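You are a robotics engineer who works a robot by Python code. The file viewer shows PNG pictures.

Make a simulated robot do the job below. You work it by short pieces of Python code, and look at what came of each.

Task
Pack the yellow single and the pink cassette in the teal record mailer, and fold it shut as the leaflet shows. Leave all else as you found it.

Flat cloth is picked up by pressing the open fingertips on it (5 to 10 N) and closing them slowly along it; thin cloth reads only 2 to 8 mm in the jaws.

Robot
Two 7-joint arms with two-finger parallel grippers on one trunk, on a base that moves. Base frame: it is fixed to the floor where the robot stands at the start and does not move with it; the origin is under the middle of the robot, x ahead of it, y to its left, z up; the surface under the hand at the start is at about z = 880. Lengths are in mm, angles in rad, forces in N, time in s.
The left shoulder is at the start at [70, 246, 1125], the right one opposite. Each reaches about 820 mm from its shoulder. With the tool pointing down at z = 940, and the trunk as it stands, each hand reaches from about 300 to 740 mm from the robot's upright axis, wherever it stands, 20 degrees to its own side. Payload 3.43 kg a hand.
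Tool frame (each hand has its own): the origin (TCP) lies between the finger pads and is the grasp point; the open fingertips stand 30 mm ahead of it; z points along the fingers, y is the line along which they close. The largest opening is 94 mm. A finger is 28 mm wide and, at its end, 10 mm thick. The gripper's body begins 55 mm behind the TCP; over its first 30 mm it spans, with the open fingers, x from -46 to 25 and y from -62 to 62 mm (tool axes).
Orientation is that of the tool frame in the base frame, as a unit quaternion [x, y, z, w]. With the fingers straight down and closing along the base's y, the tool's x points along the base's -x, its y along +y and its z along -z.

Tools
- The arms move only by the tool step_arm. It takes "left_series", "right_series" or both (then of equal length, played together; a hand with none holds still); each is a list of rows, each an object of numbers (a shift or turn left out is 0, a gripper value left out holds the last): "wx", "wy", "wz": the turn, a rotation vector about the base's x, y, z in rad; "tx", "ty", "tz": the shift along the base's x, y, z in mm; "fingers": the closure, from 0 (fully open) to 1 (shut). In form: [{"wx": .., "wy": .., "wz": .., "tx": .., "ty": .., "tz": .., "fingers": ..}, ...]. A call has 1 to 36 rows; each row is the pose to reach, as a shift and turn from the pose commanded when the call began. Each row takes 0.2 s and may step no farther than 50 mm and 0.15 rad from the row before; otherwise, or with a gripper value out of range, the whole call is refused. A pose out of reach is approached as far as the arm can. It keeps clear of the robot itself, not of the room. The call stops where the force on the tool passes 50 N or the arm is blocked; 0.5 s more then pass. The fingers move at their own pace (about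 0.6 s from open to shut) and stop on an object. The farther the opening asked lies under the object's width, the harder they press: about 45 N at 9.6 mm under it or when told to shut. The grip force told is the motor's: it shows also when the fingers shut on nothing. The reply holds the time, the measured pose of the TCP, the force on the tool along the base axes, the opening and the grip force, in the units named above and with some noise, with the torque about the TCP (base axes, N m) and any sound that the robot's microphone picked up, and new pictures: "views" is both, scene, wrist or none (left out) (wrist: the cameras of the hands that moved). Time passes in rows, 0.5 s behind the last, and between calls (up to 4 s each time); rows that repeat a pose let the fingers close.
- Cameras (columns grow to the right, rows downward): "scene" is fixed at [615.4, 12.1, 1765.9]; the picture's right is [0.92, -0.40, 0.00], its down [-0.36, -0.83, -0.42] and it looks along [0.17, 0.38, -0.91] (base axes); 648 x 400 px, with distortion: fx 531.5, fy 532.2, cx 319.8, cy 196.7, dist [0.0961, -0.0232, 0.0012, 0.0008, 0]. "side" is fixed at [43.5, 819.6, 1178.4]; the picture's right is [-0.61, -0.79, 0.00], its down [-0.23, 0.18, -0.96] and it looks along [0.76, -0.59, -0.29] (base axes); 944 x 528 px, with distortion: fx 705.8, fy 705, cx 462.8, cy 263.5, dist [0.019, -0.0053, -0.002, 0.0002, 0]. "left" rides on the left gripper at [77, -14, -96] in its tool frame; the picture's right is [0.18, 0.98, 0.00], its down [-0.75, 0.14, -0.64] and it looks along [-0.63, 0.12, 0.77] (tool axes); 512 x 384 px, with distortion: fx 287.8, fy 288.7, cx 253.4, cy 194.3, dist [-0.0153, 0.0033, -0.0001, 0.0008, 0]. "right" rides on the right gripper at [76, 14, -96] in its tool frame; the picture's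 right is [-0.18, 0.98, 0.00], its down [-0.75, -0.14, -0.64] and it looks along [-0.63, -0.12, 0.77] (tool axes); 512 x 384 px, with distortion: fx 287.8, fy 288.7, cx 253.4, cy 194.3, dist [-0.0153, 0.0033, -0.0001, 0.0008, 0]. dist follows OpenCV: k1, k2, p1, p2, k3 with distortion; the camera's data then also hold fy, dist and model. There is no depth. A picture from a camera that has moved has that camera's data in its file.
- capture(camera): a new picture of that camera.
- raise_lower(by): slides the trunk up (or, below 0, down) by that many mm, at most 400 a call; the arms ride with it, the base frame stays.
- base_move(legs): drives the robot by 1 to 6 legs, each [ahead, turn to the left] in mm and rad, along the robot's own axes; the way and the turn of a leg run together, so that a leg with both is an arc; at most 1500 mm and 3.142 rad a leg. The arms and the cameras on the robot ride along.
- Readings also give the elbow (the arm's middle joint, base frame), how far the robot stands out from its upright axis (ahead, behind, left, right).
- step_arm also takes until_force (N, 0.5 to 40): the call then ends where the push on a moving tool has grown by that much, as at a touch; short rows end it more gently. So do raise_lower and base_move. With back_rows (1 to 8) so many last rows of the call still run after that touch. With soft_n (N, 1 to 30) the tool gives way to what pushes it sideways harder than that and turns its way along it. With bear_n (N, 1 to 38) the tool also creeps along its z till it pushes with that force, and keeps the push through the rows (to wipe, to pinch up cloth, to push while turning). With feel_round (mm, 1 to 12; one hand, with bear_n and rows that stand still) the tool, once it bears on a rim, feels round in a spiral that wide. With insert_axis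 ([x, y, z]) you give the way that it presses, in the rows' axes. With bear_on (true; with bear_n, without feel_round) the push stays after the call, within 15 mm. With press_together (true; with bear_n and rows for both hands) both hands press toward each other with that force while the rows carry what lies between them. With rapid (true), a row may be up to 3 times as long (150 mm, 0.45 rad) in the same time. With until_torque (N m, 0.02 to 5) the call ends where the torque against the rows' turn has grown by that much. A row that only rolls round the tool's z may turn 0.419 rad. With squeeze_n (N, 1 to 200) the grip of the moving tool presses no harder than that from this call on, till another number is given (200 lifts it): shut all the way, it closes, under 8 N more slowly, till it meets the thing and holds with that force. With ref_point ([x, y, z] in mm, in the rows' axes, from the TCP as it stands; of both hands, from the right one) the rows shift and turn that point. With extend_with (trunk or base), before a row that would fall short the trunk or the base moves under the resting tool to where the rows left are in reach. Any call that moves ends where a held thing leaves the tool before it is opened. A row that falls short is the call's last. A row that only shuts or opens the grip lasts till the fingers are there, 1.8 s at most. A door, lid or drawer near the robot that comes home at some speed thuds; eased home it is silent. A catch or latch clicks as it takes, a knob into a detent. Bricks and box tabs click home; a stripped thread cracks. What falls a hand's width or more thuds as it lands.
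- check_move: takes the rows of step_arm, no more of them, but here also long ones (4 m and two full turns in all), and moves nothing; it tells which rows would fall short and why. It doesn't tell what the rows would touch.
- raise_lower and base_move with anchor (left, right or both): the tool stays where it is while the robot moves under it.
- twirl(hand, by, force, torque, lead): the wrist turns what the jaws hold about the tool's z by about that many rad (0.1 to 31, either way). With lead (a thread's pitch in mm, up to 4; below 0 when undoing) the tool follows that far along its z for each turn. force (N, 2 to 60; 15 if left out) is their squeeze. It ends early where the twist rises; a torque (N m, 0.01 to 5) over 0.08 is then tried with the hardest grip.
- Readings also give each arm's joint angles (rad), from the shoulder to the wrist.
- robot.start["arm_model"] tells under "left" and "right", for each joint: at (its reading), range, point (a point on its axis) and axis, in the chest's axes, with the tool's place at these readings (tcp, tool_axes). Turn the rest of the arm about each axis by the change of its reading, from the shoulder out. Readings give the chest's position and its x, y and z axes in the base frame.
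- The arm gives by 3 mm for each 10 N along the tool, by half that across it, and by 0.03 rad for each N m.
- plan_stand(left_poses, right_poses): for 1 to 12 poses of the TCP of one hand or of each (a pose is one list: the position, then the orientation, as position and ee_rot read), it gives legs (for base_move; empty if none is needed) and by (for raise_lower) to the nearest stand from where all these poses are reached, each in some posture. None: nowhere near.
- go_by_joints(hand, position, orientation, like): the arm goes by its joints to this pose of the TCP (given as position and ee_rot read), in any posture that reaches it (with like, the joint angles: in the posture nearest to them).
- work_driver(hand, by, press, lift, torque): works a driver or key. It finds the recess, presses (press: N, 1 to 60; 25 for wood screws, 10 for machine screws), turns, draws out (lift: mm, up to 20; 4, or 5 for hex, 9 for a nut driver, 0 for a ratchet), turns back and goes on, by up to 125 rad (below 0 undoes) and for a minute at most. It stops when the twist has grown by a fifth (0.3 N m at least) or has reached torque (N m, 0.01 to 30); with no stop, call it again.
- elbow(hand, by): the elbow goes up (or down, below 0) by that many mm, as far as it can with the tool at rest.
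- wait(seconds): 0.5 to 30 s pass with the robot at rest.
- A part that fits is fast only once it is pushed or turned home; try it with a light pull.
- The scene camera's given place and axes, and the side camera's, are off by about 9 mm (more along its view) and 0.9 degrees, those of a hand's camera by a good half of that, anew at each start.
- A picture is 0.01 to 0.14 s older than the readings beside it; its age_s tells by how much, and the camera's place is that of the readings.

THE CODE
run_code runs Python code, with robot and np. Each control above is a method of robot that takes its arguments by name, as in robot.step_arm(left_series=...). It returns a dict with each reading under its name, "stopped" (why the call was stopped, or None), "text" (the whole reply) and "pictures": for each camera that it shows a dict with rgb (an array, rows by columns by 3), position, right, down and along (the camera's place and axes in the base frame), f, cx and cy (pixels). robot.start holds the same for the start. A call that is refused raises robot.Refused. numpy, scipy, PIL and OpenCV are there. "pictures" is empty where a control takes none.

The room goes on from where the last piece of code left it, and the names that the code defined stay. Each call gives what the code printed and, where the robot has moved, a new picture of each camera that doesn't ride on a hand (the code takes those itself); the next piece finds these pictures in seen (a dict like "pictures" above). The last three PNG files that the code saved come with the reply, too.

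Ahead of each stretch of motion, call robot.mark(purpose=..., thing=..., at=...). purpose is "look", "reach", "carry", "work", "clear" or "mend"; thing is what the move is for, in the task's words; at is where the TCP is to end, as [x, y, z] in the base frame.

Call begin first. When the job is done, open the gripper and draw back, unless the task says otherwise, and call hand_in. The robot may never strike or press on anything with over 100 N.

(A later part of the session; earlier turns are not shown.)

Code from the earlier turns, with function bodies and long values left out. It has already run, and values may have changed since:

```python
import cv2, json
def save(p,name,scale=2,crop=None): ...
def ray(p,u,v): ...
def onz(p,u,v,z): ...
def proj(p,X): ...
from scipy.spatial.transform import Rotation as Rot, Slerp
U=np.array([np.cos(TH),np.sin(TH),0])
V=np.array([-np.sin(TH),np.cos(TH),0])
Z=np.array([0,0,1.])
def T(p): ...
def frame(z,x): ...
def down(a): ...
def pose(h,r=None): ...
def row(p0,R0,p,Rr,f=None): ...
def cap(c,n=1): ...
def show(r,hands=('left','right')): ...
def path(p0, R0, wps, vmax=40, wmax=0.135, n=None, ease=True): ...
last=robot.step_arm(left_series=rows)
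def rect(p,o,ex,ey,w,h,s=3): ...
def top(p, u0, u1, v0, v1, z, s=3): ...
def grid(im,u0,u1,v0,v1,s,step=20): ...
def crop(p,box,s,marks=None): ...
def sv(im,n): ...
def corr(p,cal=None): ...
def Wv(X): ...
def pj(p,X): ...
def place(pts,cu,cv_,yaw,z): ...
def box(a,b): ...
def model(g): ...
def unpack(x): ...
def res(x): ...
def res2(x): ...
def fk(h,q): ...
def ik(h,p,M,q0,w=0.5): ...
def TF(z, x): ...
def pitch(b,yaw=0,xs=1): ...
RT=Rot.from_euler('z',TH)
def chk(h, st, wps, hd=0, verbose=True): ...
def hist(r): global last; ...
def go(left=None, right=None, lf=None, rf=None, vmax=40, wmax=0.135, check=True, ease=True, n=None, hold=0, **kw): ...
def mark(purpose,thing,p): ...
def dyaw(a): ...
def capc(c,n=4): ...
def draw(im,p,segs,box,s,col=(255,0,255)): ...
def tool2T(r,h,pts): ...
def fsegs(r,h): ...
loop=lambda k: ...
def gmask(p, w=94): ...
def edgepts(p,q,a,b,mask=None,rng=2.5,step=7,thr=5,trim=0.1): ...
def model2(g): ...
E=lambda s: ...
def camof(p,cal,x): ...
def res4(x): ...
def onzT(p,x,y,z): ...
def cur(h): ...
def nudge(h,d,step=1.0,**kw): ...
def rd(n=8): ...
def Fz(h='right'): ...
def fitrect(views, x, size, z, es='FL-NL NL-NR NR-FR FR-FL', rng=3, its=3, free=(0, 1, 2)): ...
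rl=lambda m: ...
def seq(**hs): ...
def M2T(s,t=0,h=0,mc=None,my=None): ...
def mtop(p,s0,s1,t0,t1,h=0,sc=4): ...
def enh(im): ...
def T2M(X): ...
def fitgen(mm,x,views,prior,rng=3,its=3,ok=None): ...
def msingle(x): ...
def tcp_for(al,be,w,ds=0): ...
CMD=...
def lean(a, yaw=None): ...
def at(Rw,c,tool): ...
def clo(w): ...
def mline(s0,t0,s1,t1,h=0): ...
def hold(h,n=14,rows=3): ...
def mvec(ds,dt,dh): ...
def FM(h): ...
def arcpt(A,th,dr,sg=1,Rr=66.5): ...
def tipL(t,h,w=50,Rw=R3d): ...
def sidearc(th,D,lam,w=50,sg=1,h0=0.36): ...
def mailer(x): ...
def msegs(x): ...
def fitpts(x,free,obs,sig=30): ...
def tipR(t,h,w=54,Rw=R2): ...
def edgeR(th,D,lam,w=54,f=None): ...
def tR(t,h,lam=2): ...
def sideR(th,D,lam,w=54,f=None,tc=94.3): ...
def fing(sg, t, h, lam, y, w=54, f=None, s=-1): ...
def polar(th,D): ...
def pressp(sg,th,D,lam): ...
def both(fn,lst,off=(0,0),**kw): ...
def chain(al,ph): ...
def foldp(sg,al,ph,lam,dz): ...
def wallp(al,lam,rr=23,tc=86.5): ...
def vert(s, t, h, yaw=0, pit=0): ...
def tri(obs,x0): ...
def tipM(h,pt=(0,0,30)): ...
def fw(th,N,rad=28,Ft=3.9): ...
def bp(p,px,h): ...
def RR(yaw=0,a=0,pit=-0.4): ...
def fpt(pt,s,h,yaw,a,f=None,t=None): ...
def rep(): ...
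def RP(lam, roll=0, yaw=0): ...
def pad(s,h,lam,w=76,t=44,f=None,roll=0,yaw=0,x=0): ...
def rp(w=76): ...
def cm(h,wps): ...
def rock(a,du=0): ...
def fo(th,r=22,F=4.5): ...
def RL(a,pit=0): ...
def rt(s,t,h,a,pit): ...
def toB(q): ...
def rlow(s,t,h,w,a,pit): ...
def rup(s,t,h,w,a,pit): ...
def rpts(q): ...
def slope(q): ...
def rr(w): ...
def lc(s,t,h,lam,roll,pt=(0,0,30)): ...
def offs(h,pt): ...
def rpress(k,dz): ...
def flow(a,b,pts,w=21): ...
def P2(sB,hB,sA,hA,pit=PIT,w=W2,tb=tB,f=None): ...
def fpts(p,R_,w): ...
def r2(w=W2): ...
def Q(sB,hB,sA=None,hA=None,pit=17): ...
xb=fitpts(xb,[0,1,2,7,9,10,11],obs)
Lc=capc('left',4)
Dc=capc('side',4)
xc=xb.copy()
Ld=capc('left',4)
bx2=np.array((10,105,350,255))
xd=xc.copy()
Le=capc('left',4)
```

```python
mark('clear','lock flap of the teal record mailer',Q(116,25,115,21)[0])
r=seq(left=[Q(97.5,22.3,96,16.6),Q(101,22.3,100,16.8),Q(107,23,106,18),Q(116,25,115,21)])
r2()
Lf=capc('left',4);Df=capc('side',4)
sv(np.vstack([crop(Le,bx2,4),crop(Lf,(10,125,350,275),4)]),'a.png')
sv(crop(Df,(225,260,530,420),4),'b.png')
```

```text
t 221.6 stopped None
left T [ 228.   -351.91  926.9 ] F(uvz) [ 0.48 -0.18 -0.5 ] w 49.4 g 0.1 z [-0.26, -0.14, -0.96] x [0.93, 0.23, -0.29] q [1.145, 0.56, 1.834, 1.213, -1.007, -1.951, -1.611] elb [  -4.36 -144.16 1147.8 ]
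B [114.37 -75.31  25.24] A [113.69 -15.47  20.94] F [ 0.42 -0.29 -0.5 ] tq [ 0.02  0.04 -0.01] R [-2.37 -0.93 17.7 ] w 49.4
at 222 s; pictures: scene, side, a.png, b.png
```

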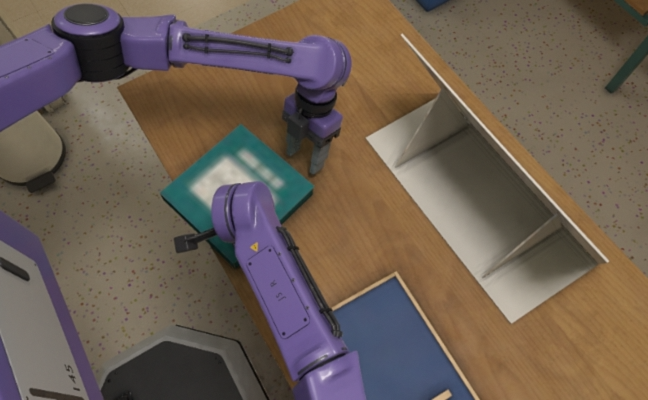

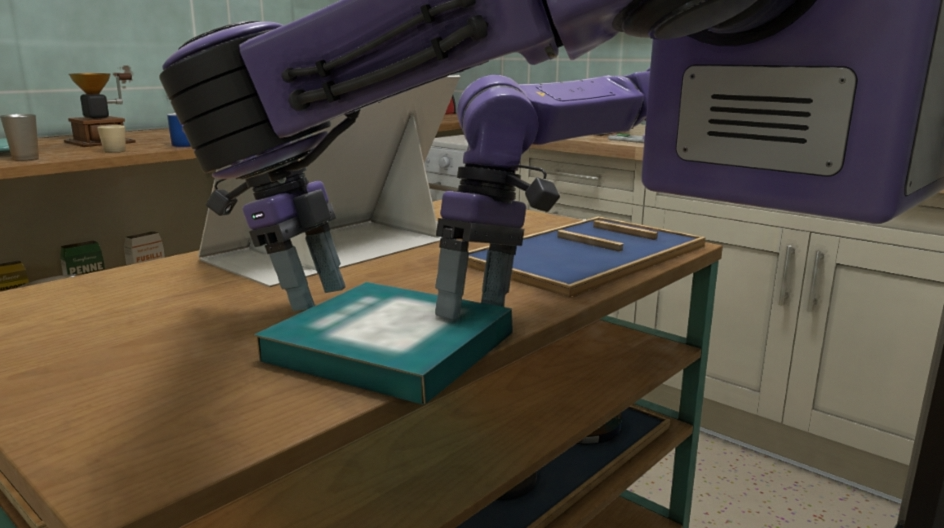

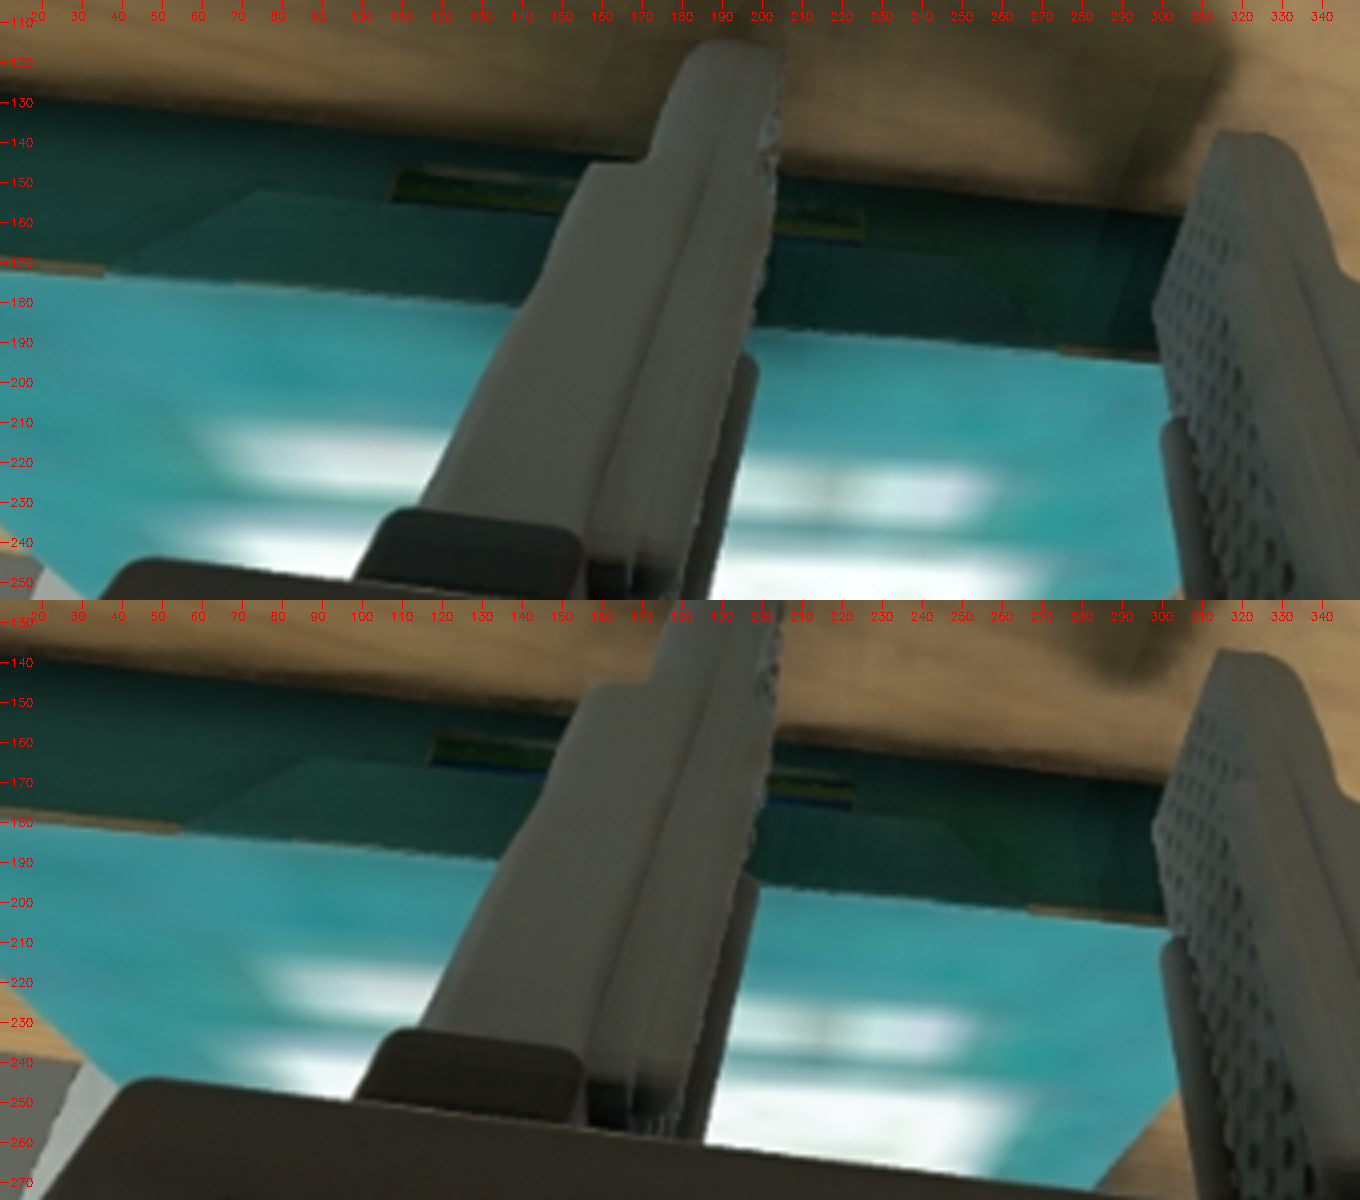

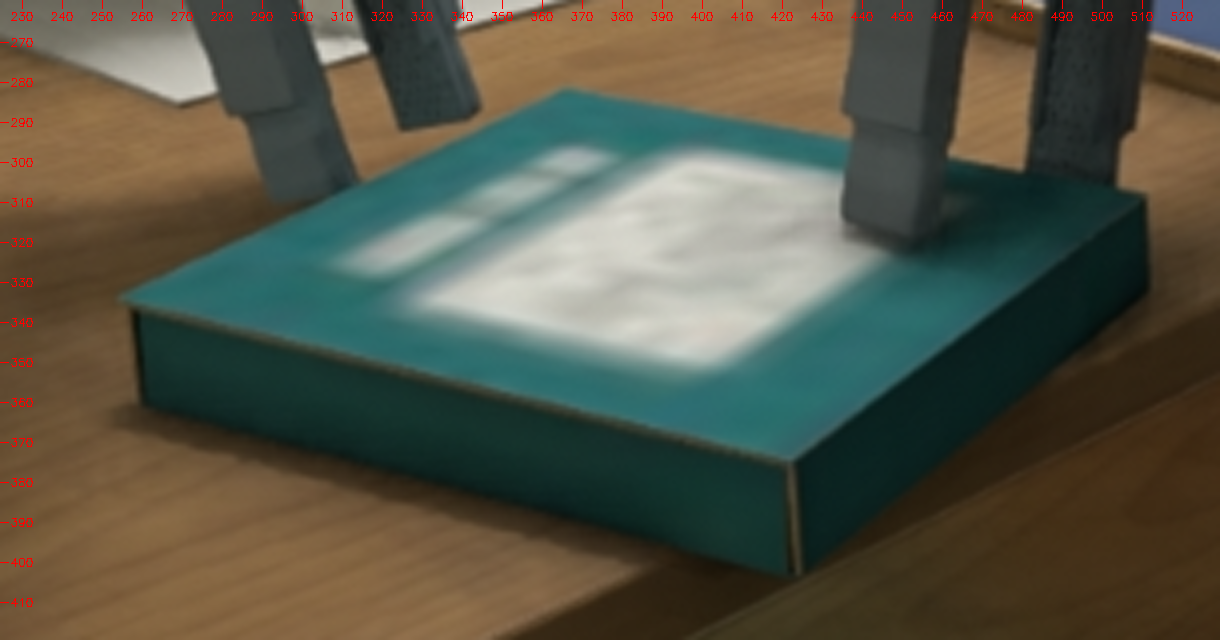

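```python
p0,R0=pose('right');F=np.array([np.dot(last['right_wrist_force'],a) for a in (U,V,Z)])
pT=T(p0);RTr=RT.inv()*R0
cmd=pT-F/np.array([2.3,2.3,3.3]);print(pT,cmd)
CMD['right']=(Wv(cmd),R0)
mark('clear','teal record mailer',pT+[-10,-5,26])
r=seq(right=[(cmd+d,RTr,None) for d in np.array([(0,0,3.5),(0,0,7.5),(0,-2.5,12),(-2,-5,20),(-10,-5,32)])])
rr(66)
Lg=capc('left',4);Dg=capc('side',4);Sg=capc('scene',4)
sv(np.vstack([crop(Lf,(10,125,350,275),4),crop(Lg,(10,125,350,275),4)]),'a.png')
sv(crop(Dg,(225,260,530,420),4),'b.png')
print('start centre',onzT(dict(robot.start['pictures']['scene'],cam='scene'),301,183.5,880))
```

```text
[  45.76 -436.23  930.2 ] [  46.66 -435.58  924.84]
t 223.0 stopped None
right T [  37.67 -441.34  953.9 ] F(uvz) [-0.55  0.39  0.3 ] w 65.6 g 0.1 z [-0.05, 0.22, -0.97] x [-1.0, -0.02, 0.05] q [1.211, 0.267, 1.573, 1.833, 0.794, 1.611, -2.1] elb [   9.38 -816.58 1147.7 ]
up [-62.67 -38.87  52.5 ] low [ -78.67 -101.21   37.87] F [-0.43  0.51  0.3 ] L [0.19 0.68 0.4 ] []
start centre [ 194.53 -386.74  880.  ]
at 223 s; pictures: scene, side, a.png, b.png
```

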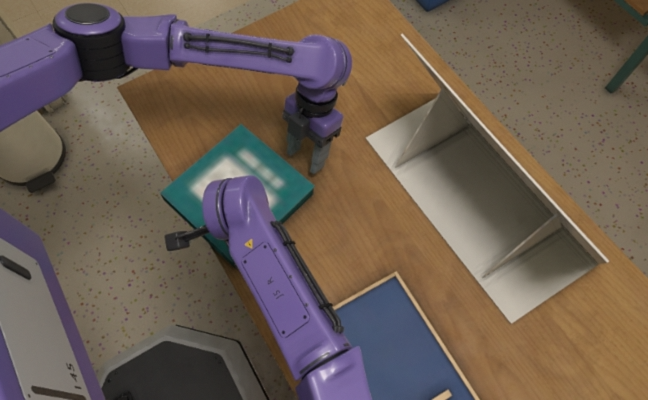

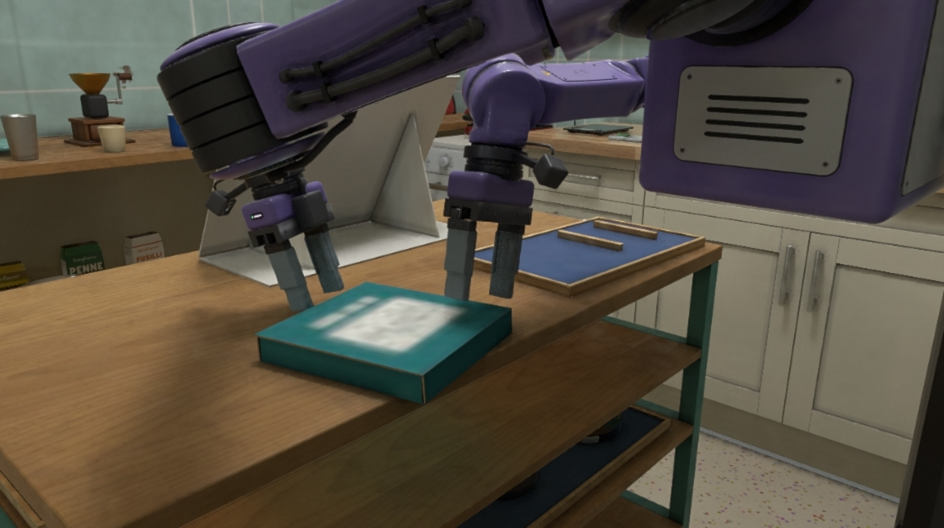

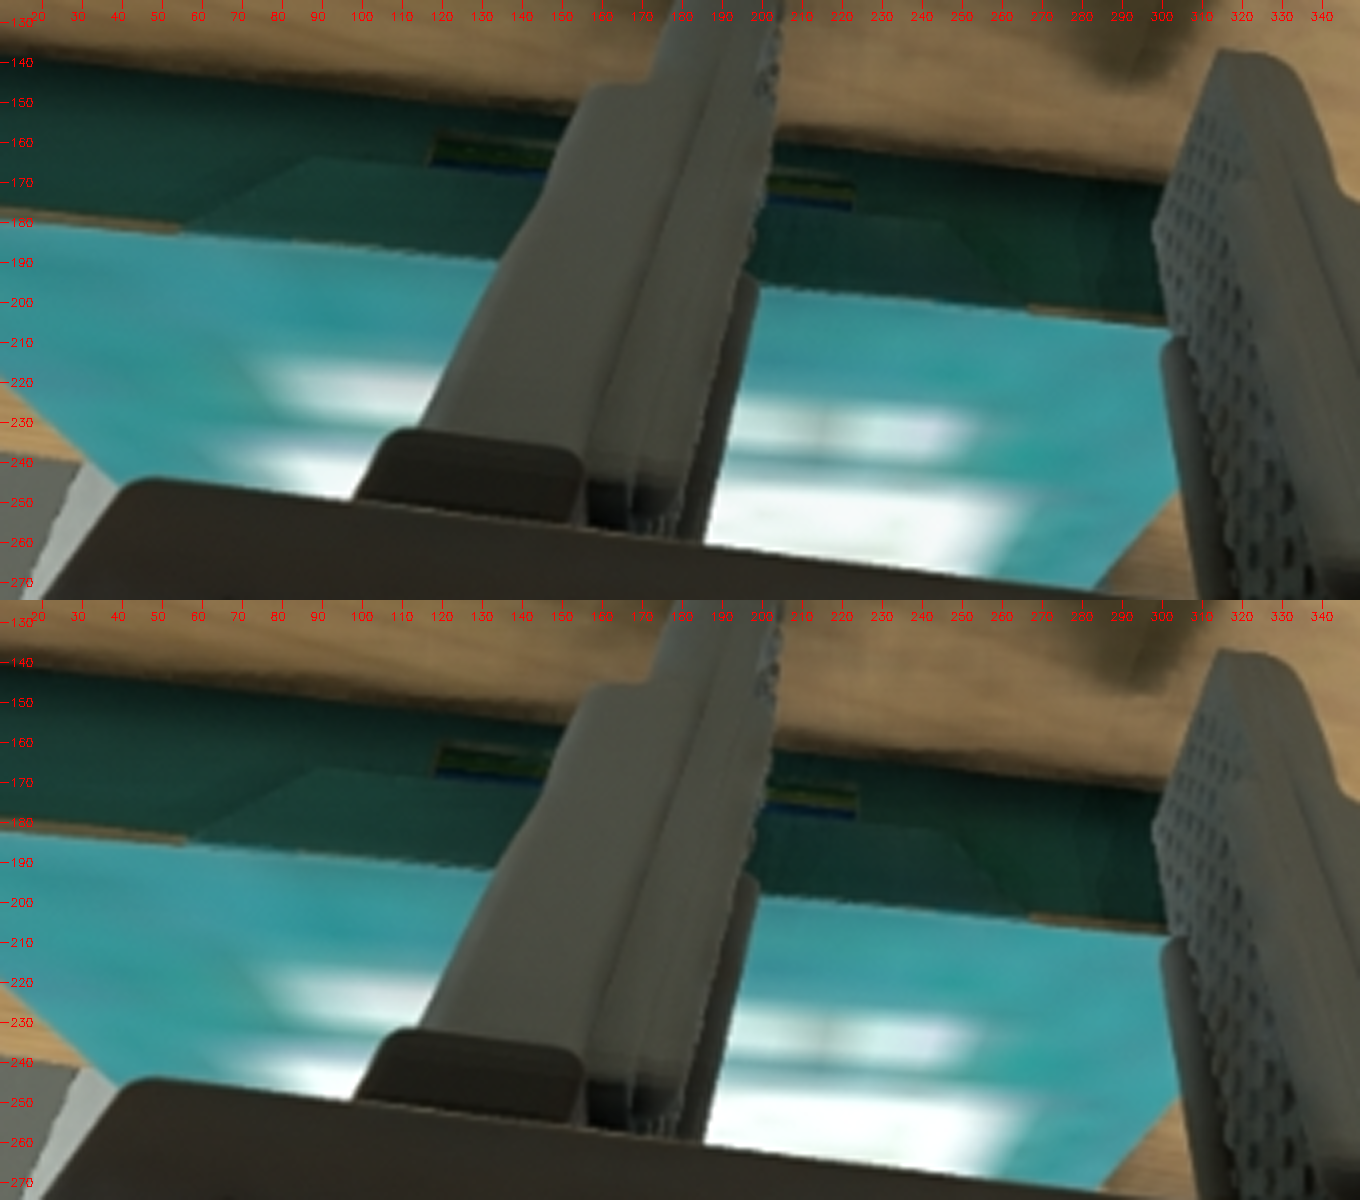

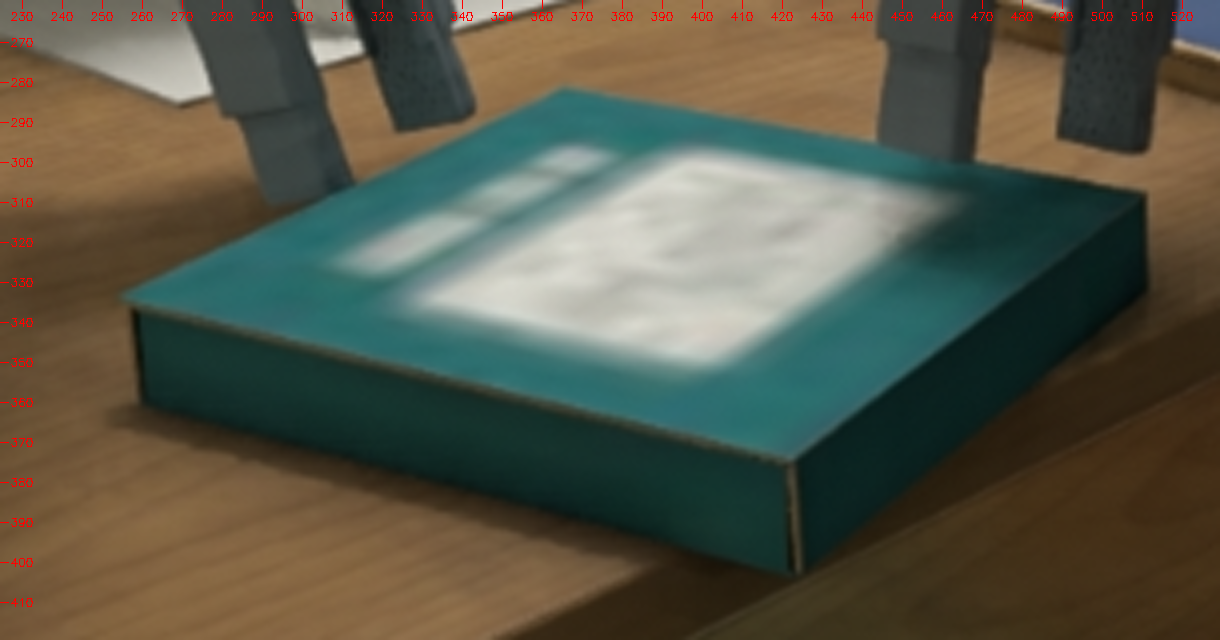

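```python
Rg=capc('right',4);save(Rg,'a.png',2)
RV=frame([0,0,-1],[-1,0,0]);RLf=Rot.from_euler('z',20,degrees=True)*frame([0,0,-1],[1,0,0])
pl,Rl=cur('left');pr,Rr_=cur('right')
half=lambda a,b,k:Slerp([0,1],Rot.concatenate([a,b]))(k)
lw=[(np.array((228,-335,985.)),half(Rl,RLf,.35)),(np.array((150,-170,1040.)),RLf)]
rw=[(np.array((-12,-405,960.)),half(Rr_,RV,.6)),(np.array((-47,-372,950.)),RV),(np.array((-52,-365,924.)),RV)]
p0,R0=CMD['right'];out=path(p0,R0,[(Wv(p),RT*R_) for p,R_ in rw],25,0.135)
for p,R_ in out:
    Qp=fpts(T(p),RT.inv()*R_,80);ins=Qp[(Qp[:,0]>-103)&(abs(Qp[:,1])<101)]
    print(T(p).round(0),'min h over box',ins[:,2].min().round(1) if len(ins) else None,'smax',Qp[:,0].max().round(1))
print(cm('left',lw),cm('right',rw+[(np.array((74,-383,924.)),RV)]))
```

```text
[  27. -434.  958.] min h over box 41.3 smax -53.6
[   8. -421.  960.] min h over box 42.1 smax -68.2
[  -9. -407.  960.] min h over box 54.7 smax -81.7
[ -28. -391.  958.] min h over box 51.0 smax -95.7
[ -44. -375.  952.] min h over box None smax -107.3
[ -51. -367.  938.] min h over box None smax -111.6
[ -52. -365.  924.] min h over box None smax -112.1
every row is in reach every row is in reach
at 223 s; pictures: scene, side, a.png
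```

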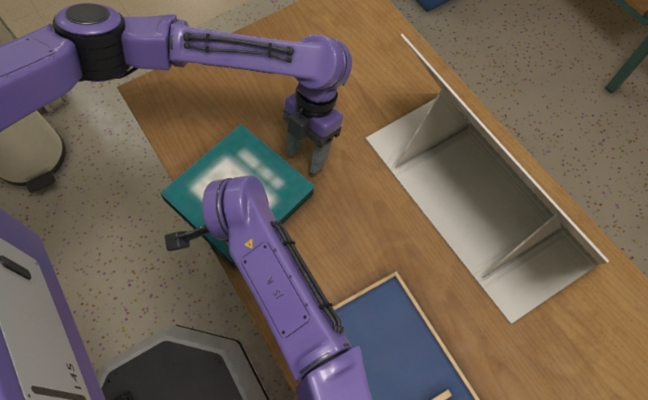

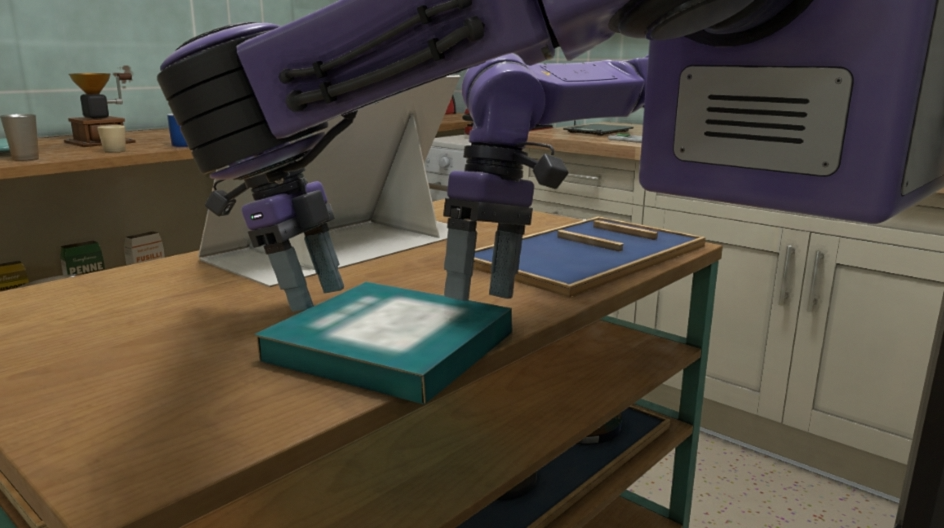

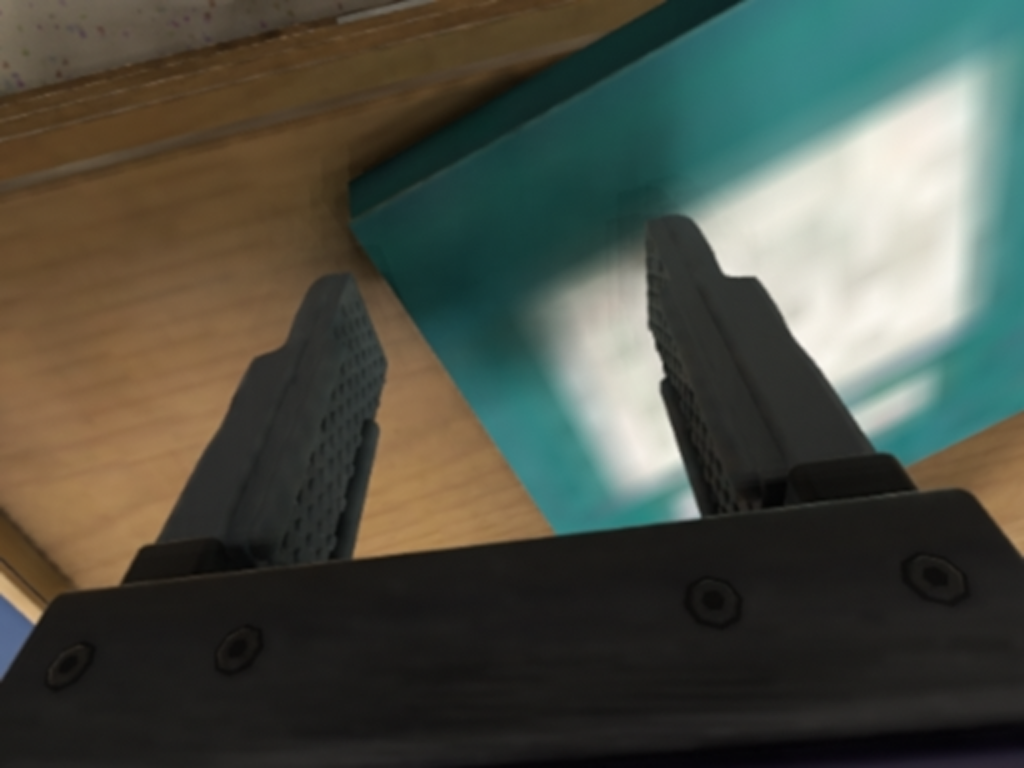

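```python
mark('reach','teal record mailer',rw[-1][0])
r=go(left=lw,right=rw,lf=[clo(50),clo(70),0,0],rf=[clo(66),clo(80),clo(80)],vmax=32)
if r and r['stopped'] is None:
    mark('carry','teal record mailer',(74,-382,924))
    r=go(right=[(np.array((-25,-365,924.)),RV),(np.array((20,-371,924.)),RV),(np.array((74,-382,924.)),RV)],vmax=13)
Rh=capc('right',4);save(Rh,'a.png',2)
```

```text
t 226.3 stopped None
left T [ 150.68 -170.87 1041.9 ] F(uvz) [-0.68  0.82  0.1 ] w 93.8 g 0.2 z [0.0, -0.0, -1.0] x [0.94, 0.34, 0.0] q [1.248, 1.302, 1.883, 1.916, -1.016, -1.95, -1.534] elb [-137.71    1.62 1222.4 ]
right T [ -51.53 -365.93  922.7 ] F(uvz) [-0.75 -0.29 -0.1 ] w 79.7 g 0.1 z [-0.0, -0.03, -1.0] x [-1.0, 0.0, 0.0] q [1.248, -0.18, 1.384, 1.628, 0.689, 1.805, -1.874] elb [   7.76 -690.52 1154.6 ]
t 229.1 stopped None
right T [  75.43 -383.79  921.2 ] F(uvz) [0.43 0.14 0.7 ] w 79.7 g 0.0 z [-0.0, -0.03, -1.0] x [-1.0, 0.0, 0.0] q [1.293, -0.122, 1.436, 1.34, 0.792, 1.733, -2.197] elb [  15.15 -706.04 1172.3 ]
at 229 s; pictures: scene, side, a.png
```

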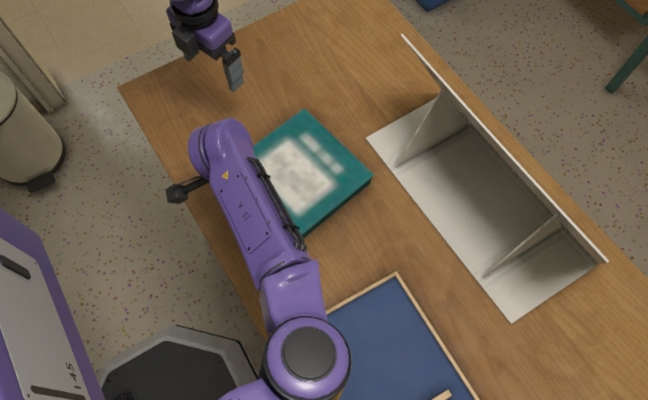

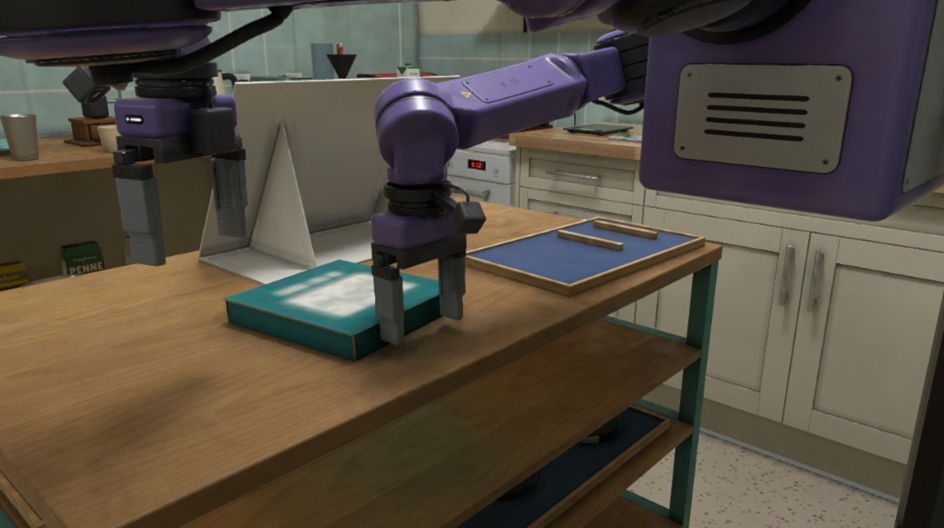

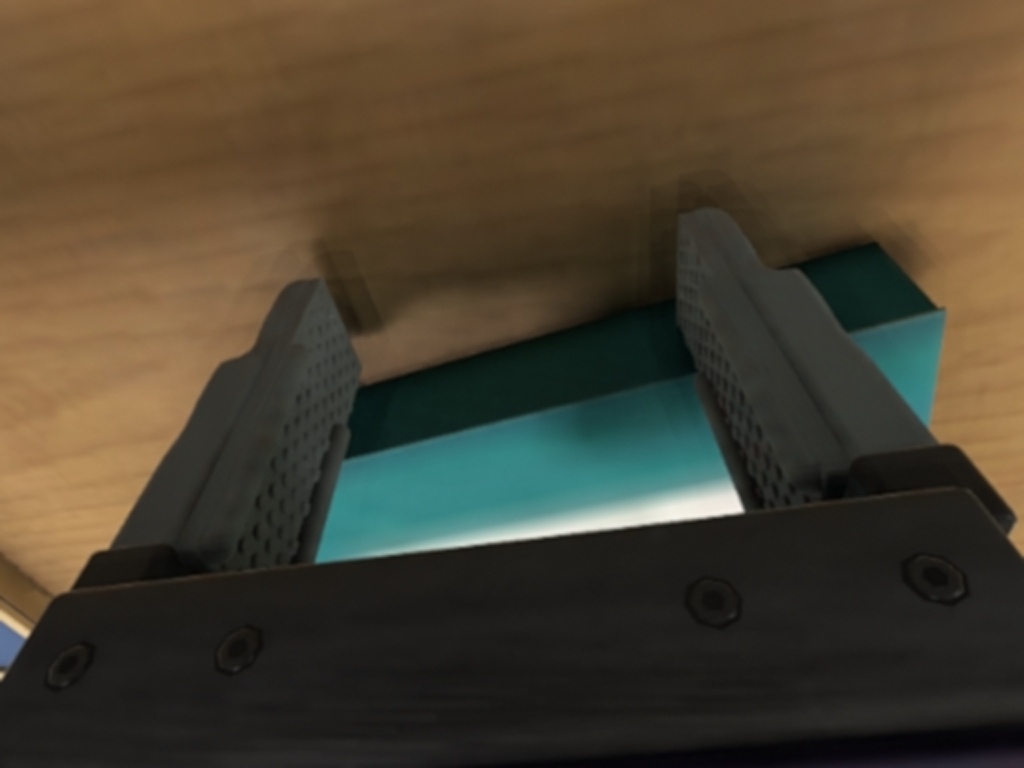

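```python
mark('clear','teal record mailer',(50,-600,1040))
r=go(right=[(np.array((56,-388,932.)),RV),(np.array((45,-440,985.)),RV),(np.array((50,-600,1040.)),RV)],rf=[clo(80),0,0],vmax=38)
Rz_=capc('right',4);Lz=capc('left',4);Sz=capc('scene',4);Dz=capc('side',4)
sv(np.hstack([cv2.resize(np.ascontiguousarray(p['rgb']),None,fx=1.6,fy=1.6,interpolation=cv2.INTER_CUBIC) for p in (Lz,Rz_)]),'a.png')
sv(crop(Dz,(200,235,480,380),4.5),'b.png')
s0=robot.start['pictures']['scene']['rgb']
sv(np.hstack([np.asarray(s0),np.asarray(Sz['rgb']).astype(np.uint8)]),'c.png')
print('scene shift of leaflet/tray corners',flow({'rgb':s0},Sz,[(403,35),(607,261),(367,137),(512,322),(396,273)],15))
print('side',flow(robot.start['pictures']['side'],Dz,[(200,258),(269,285),(236,84),(459,77),(570,291),(704,238)],15))
```

```text
t 231.5 stopped None
right T [  51.82 -599.84 1036.5 ] F(uvz) [ 0.52  0.12 -0.4 ] w 93.9 g 0.0 z [-0.0, -0.03, -1.0] x [-1.0, 0.0, 0.0] q [1.513, 0.663, 1.548, 2.142, 0.881, 1.915, -2.3] elb [ -16.3 -923.7 1237.6]
scene shift of leaflet/tray corners [[ 0.05  0.09]
 [ 0.01 -0.01]
 [ 0.03  0.02]
 [ 0.01  0.  ]
 [-0.    0.01]]
side [[-0.04  0.01]
 [-4.04 -1.55]
 [ 0.03  0.  ]
 [-0.   -0.04]
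 [-0.31 -0.18]
 [-0.02  0.03]]
at 232 s; pictures: scene, side, a.png, b.png, c.png
```

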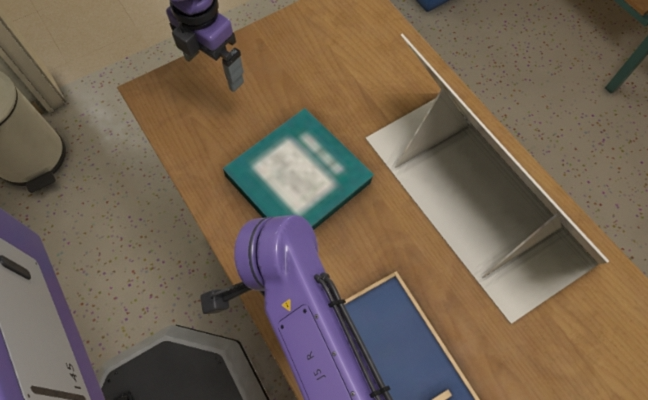

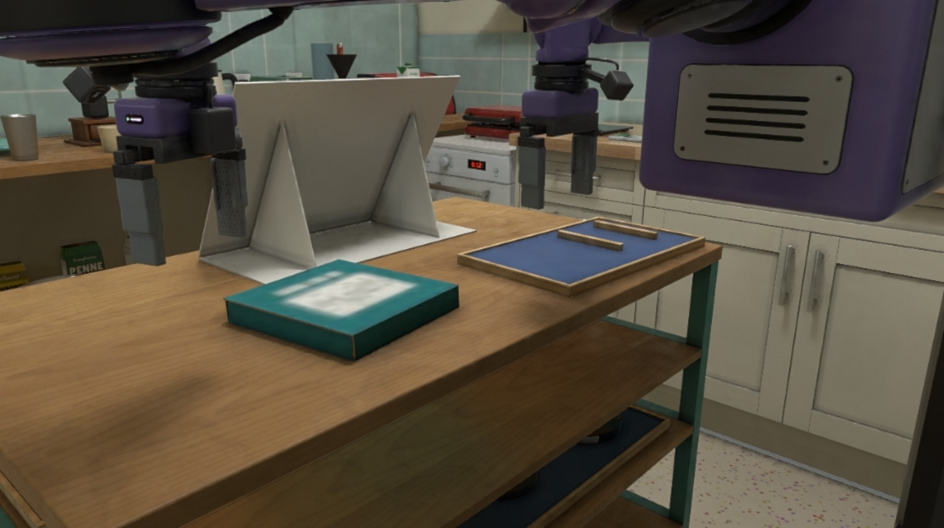

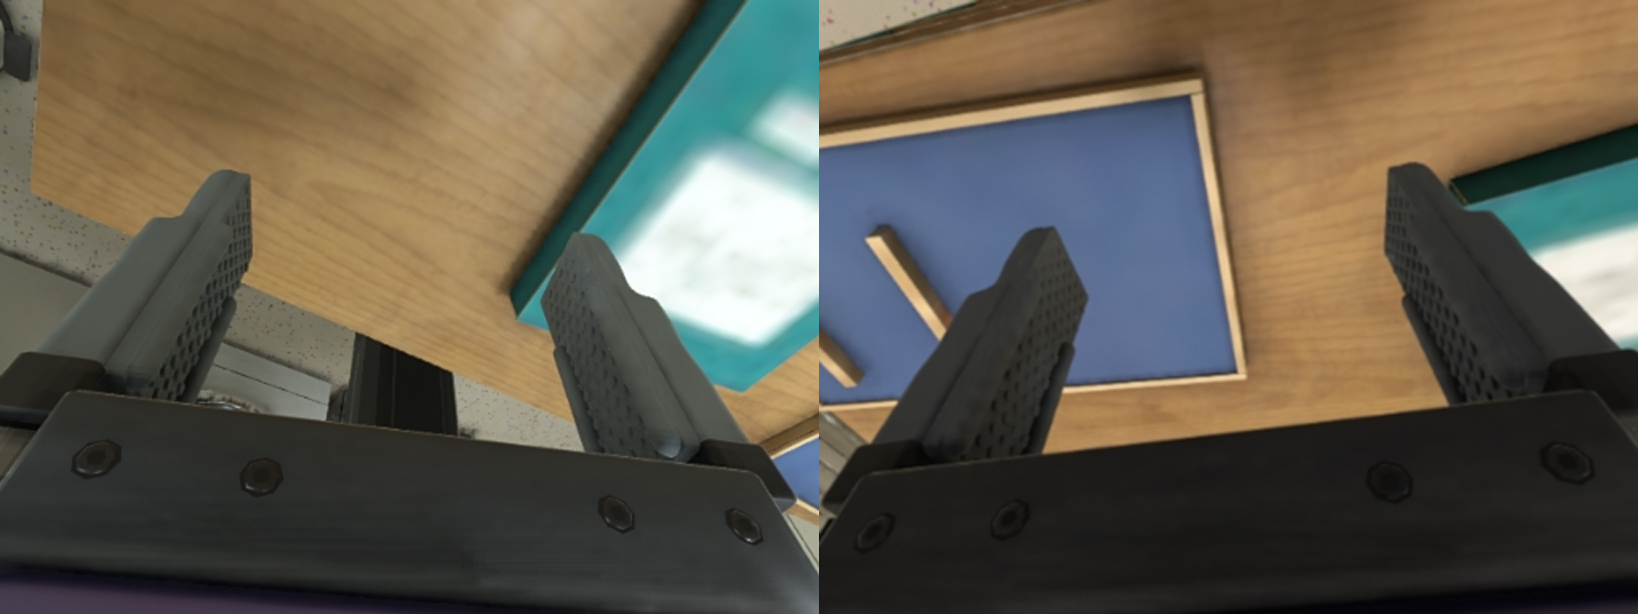

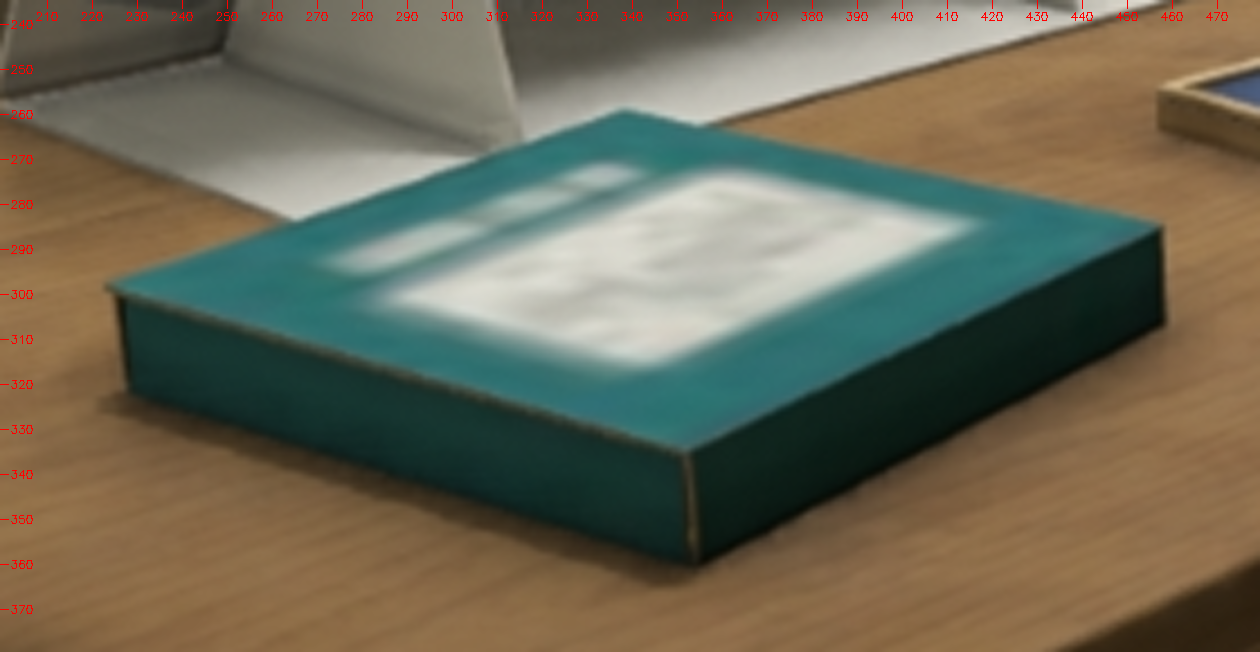

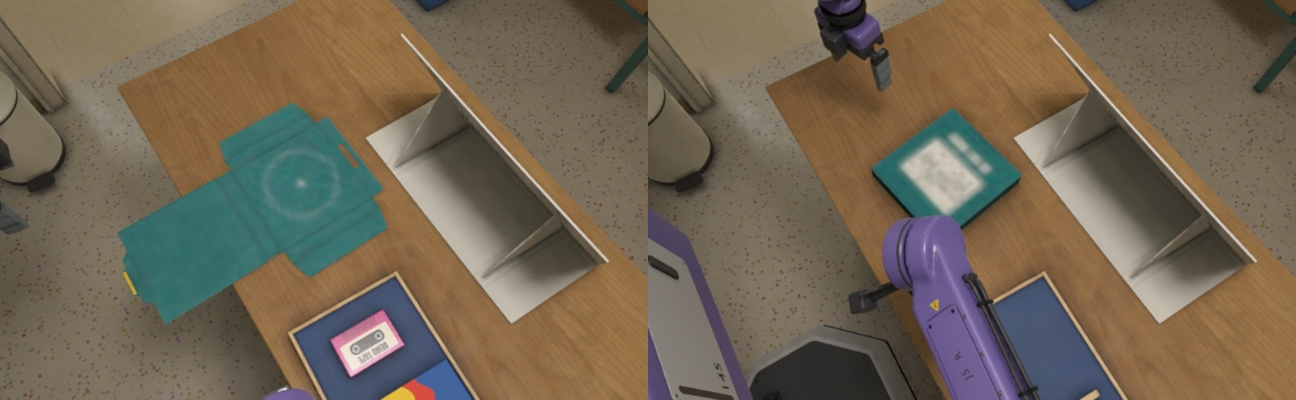

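Request:
hand_in()

```text
Handed in.
```

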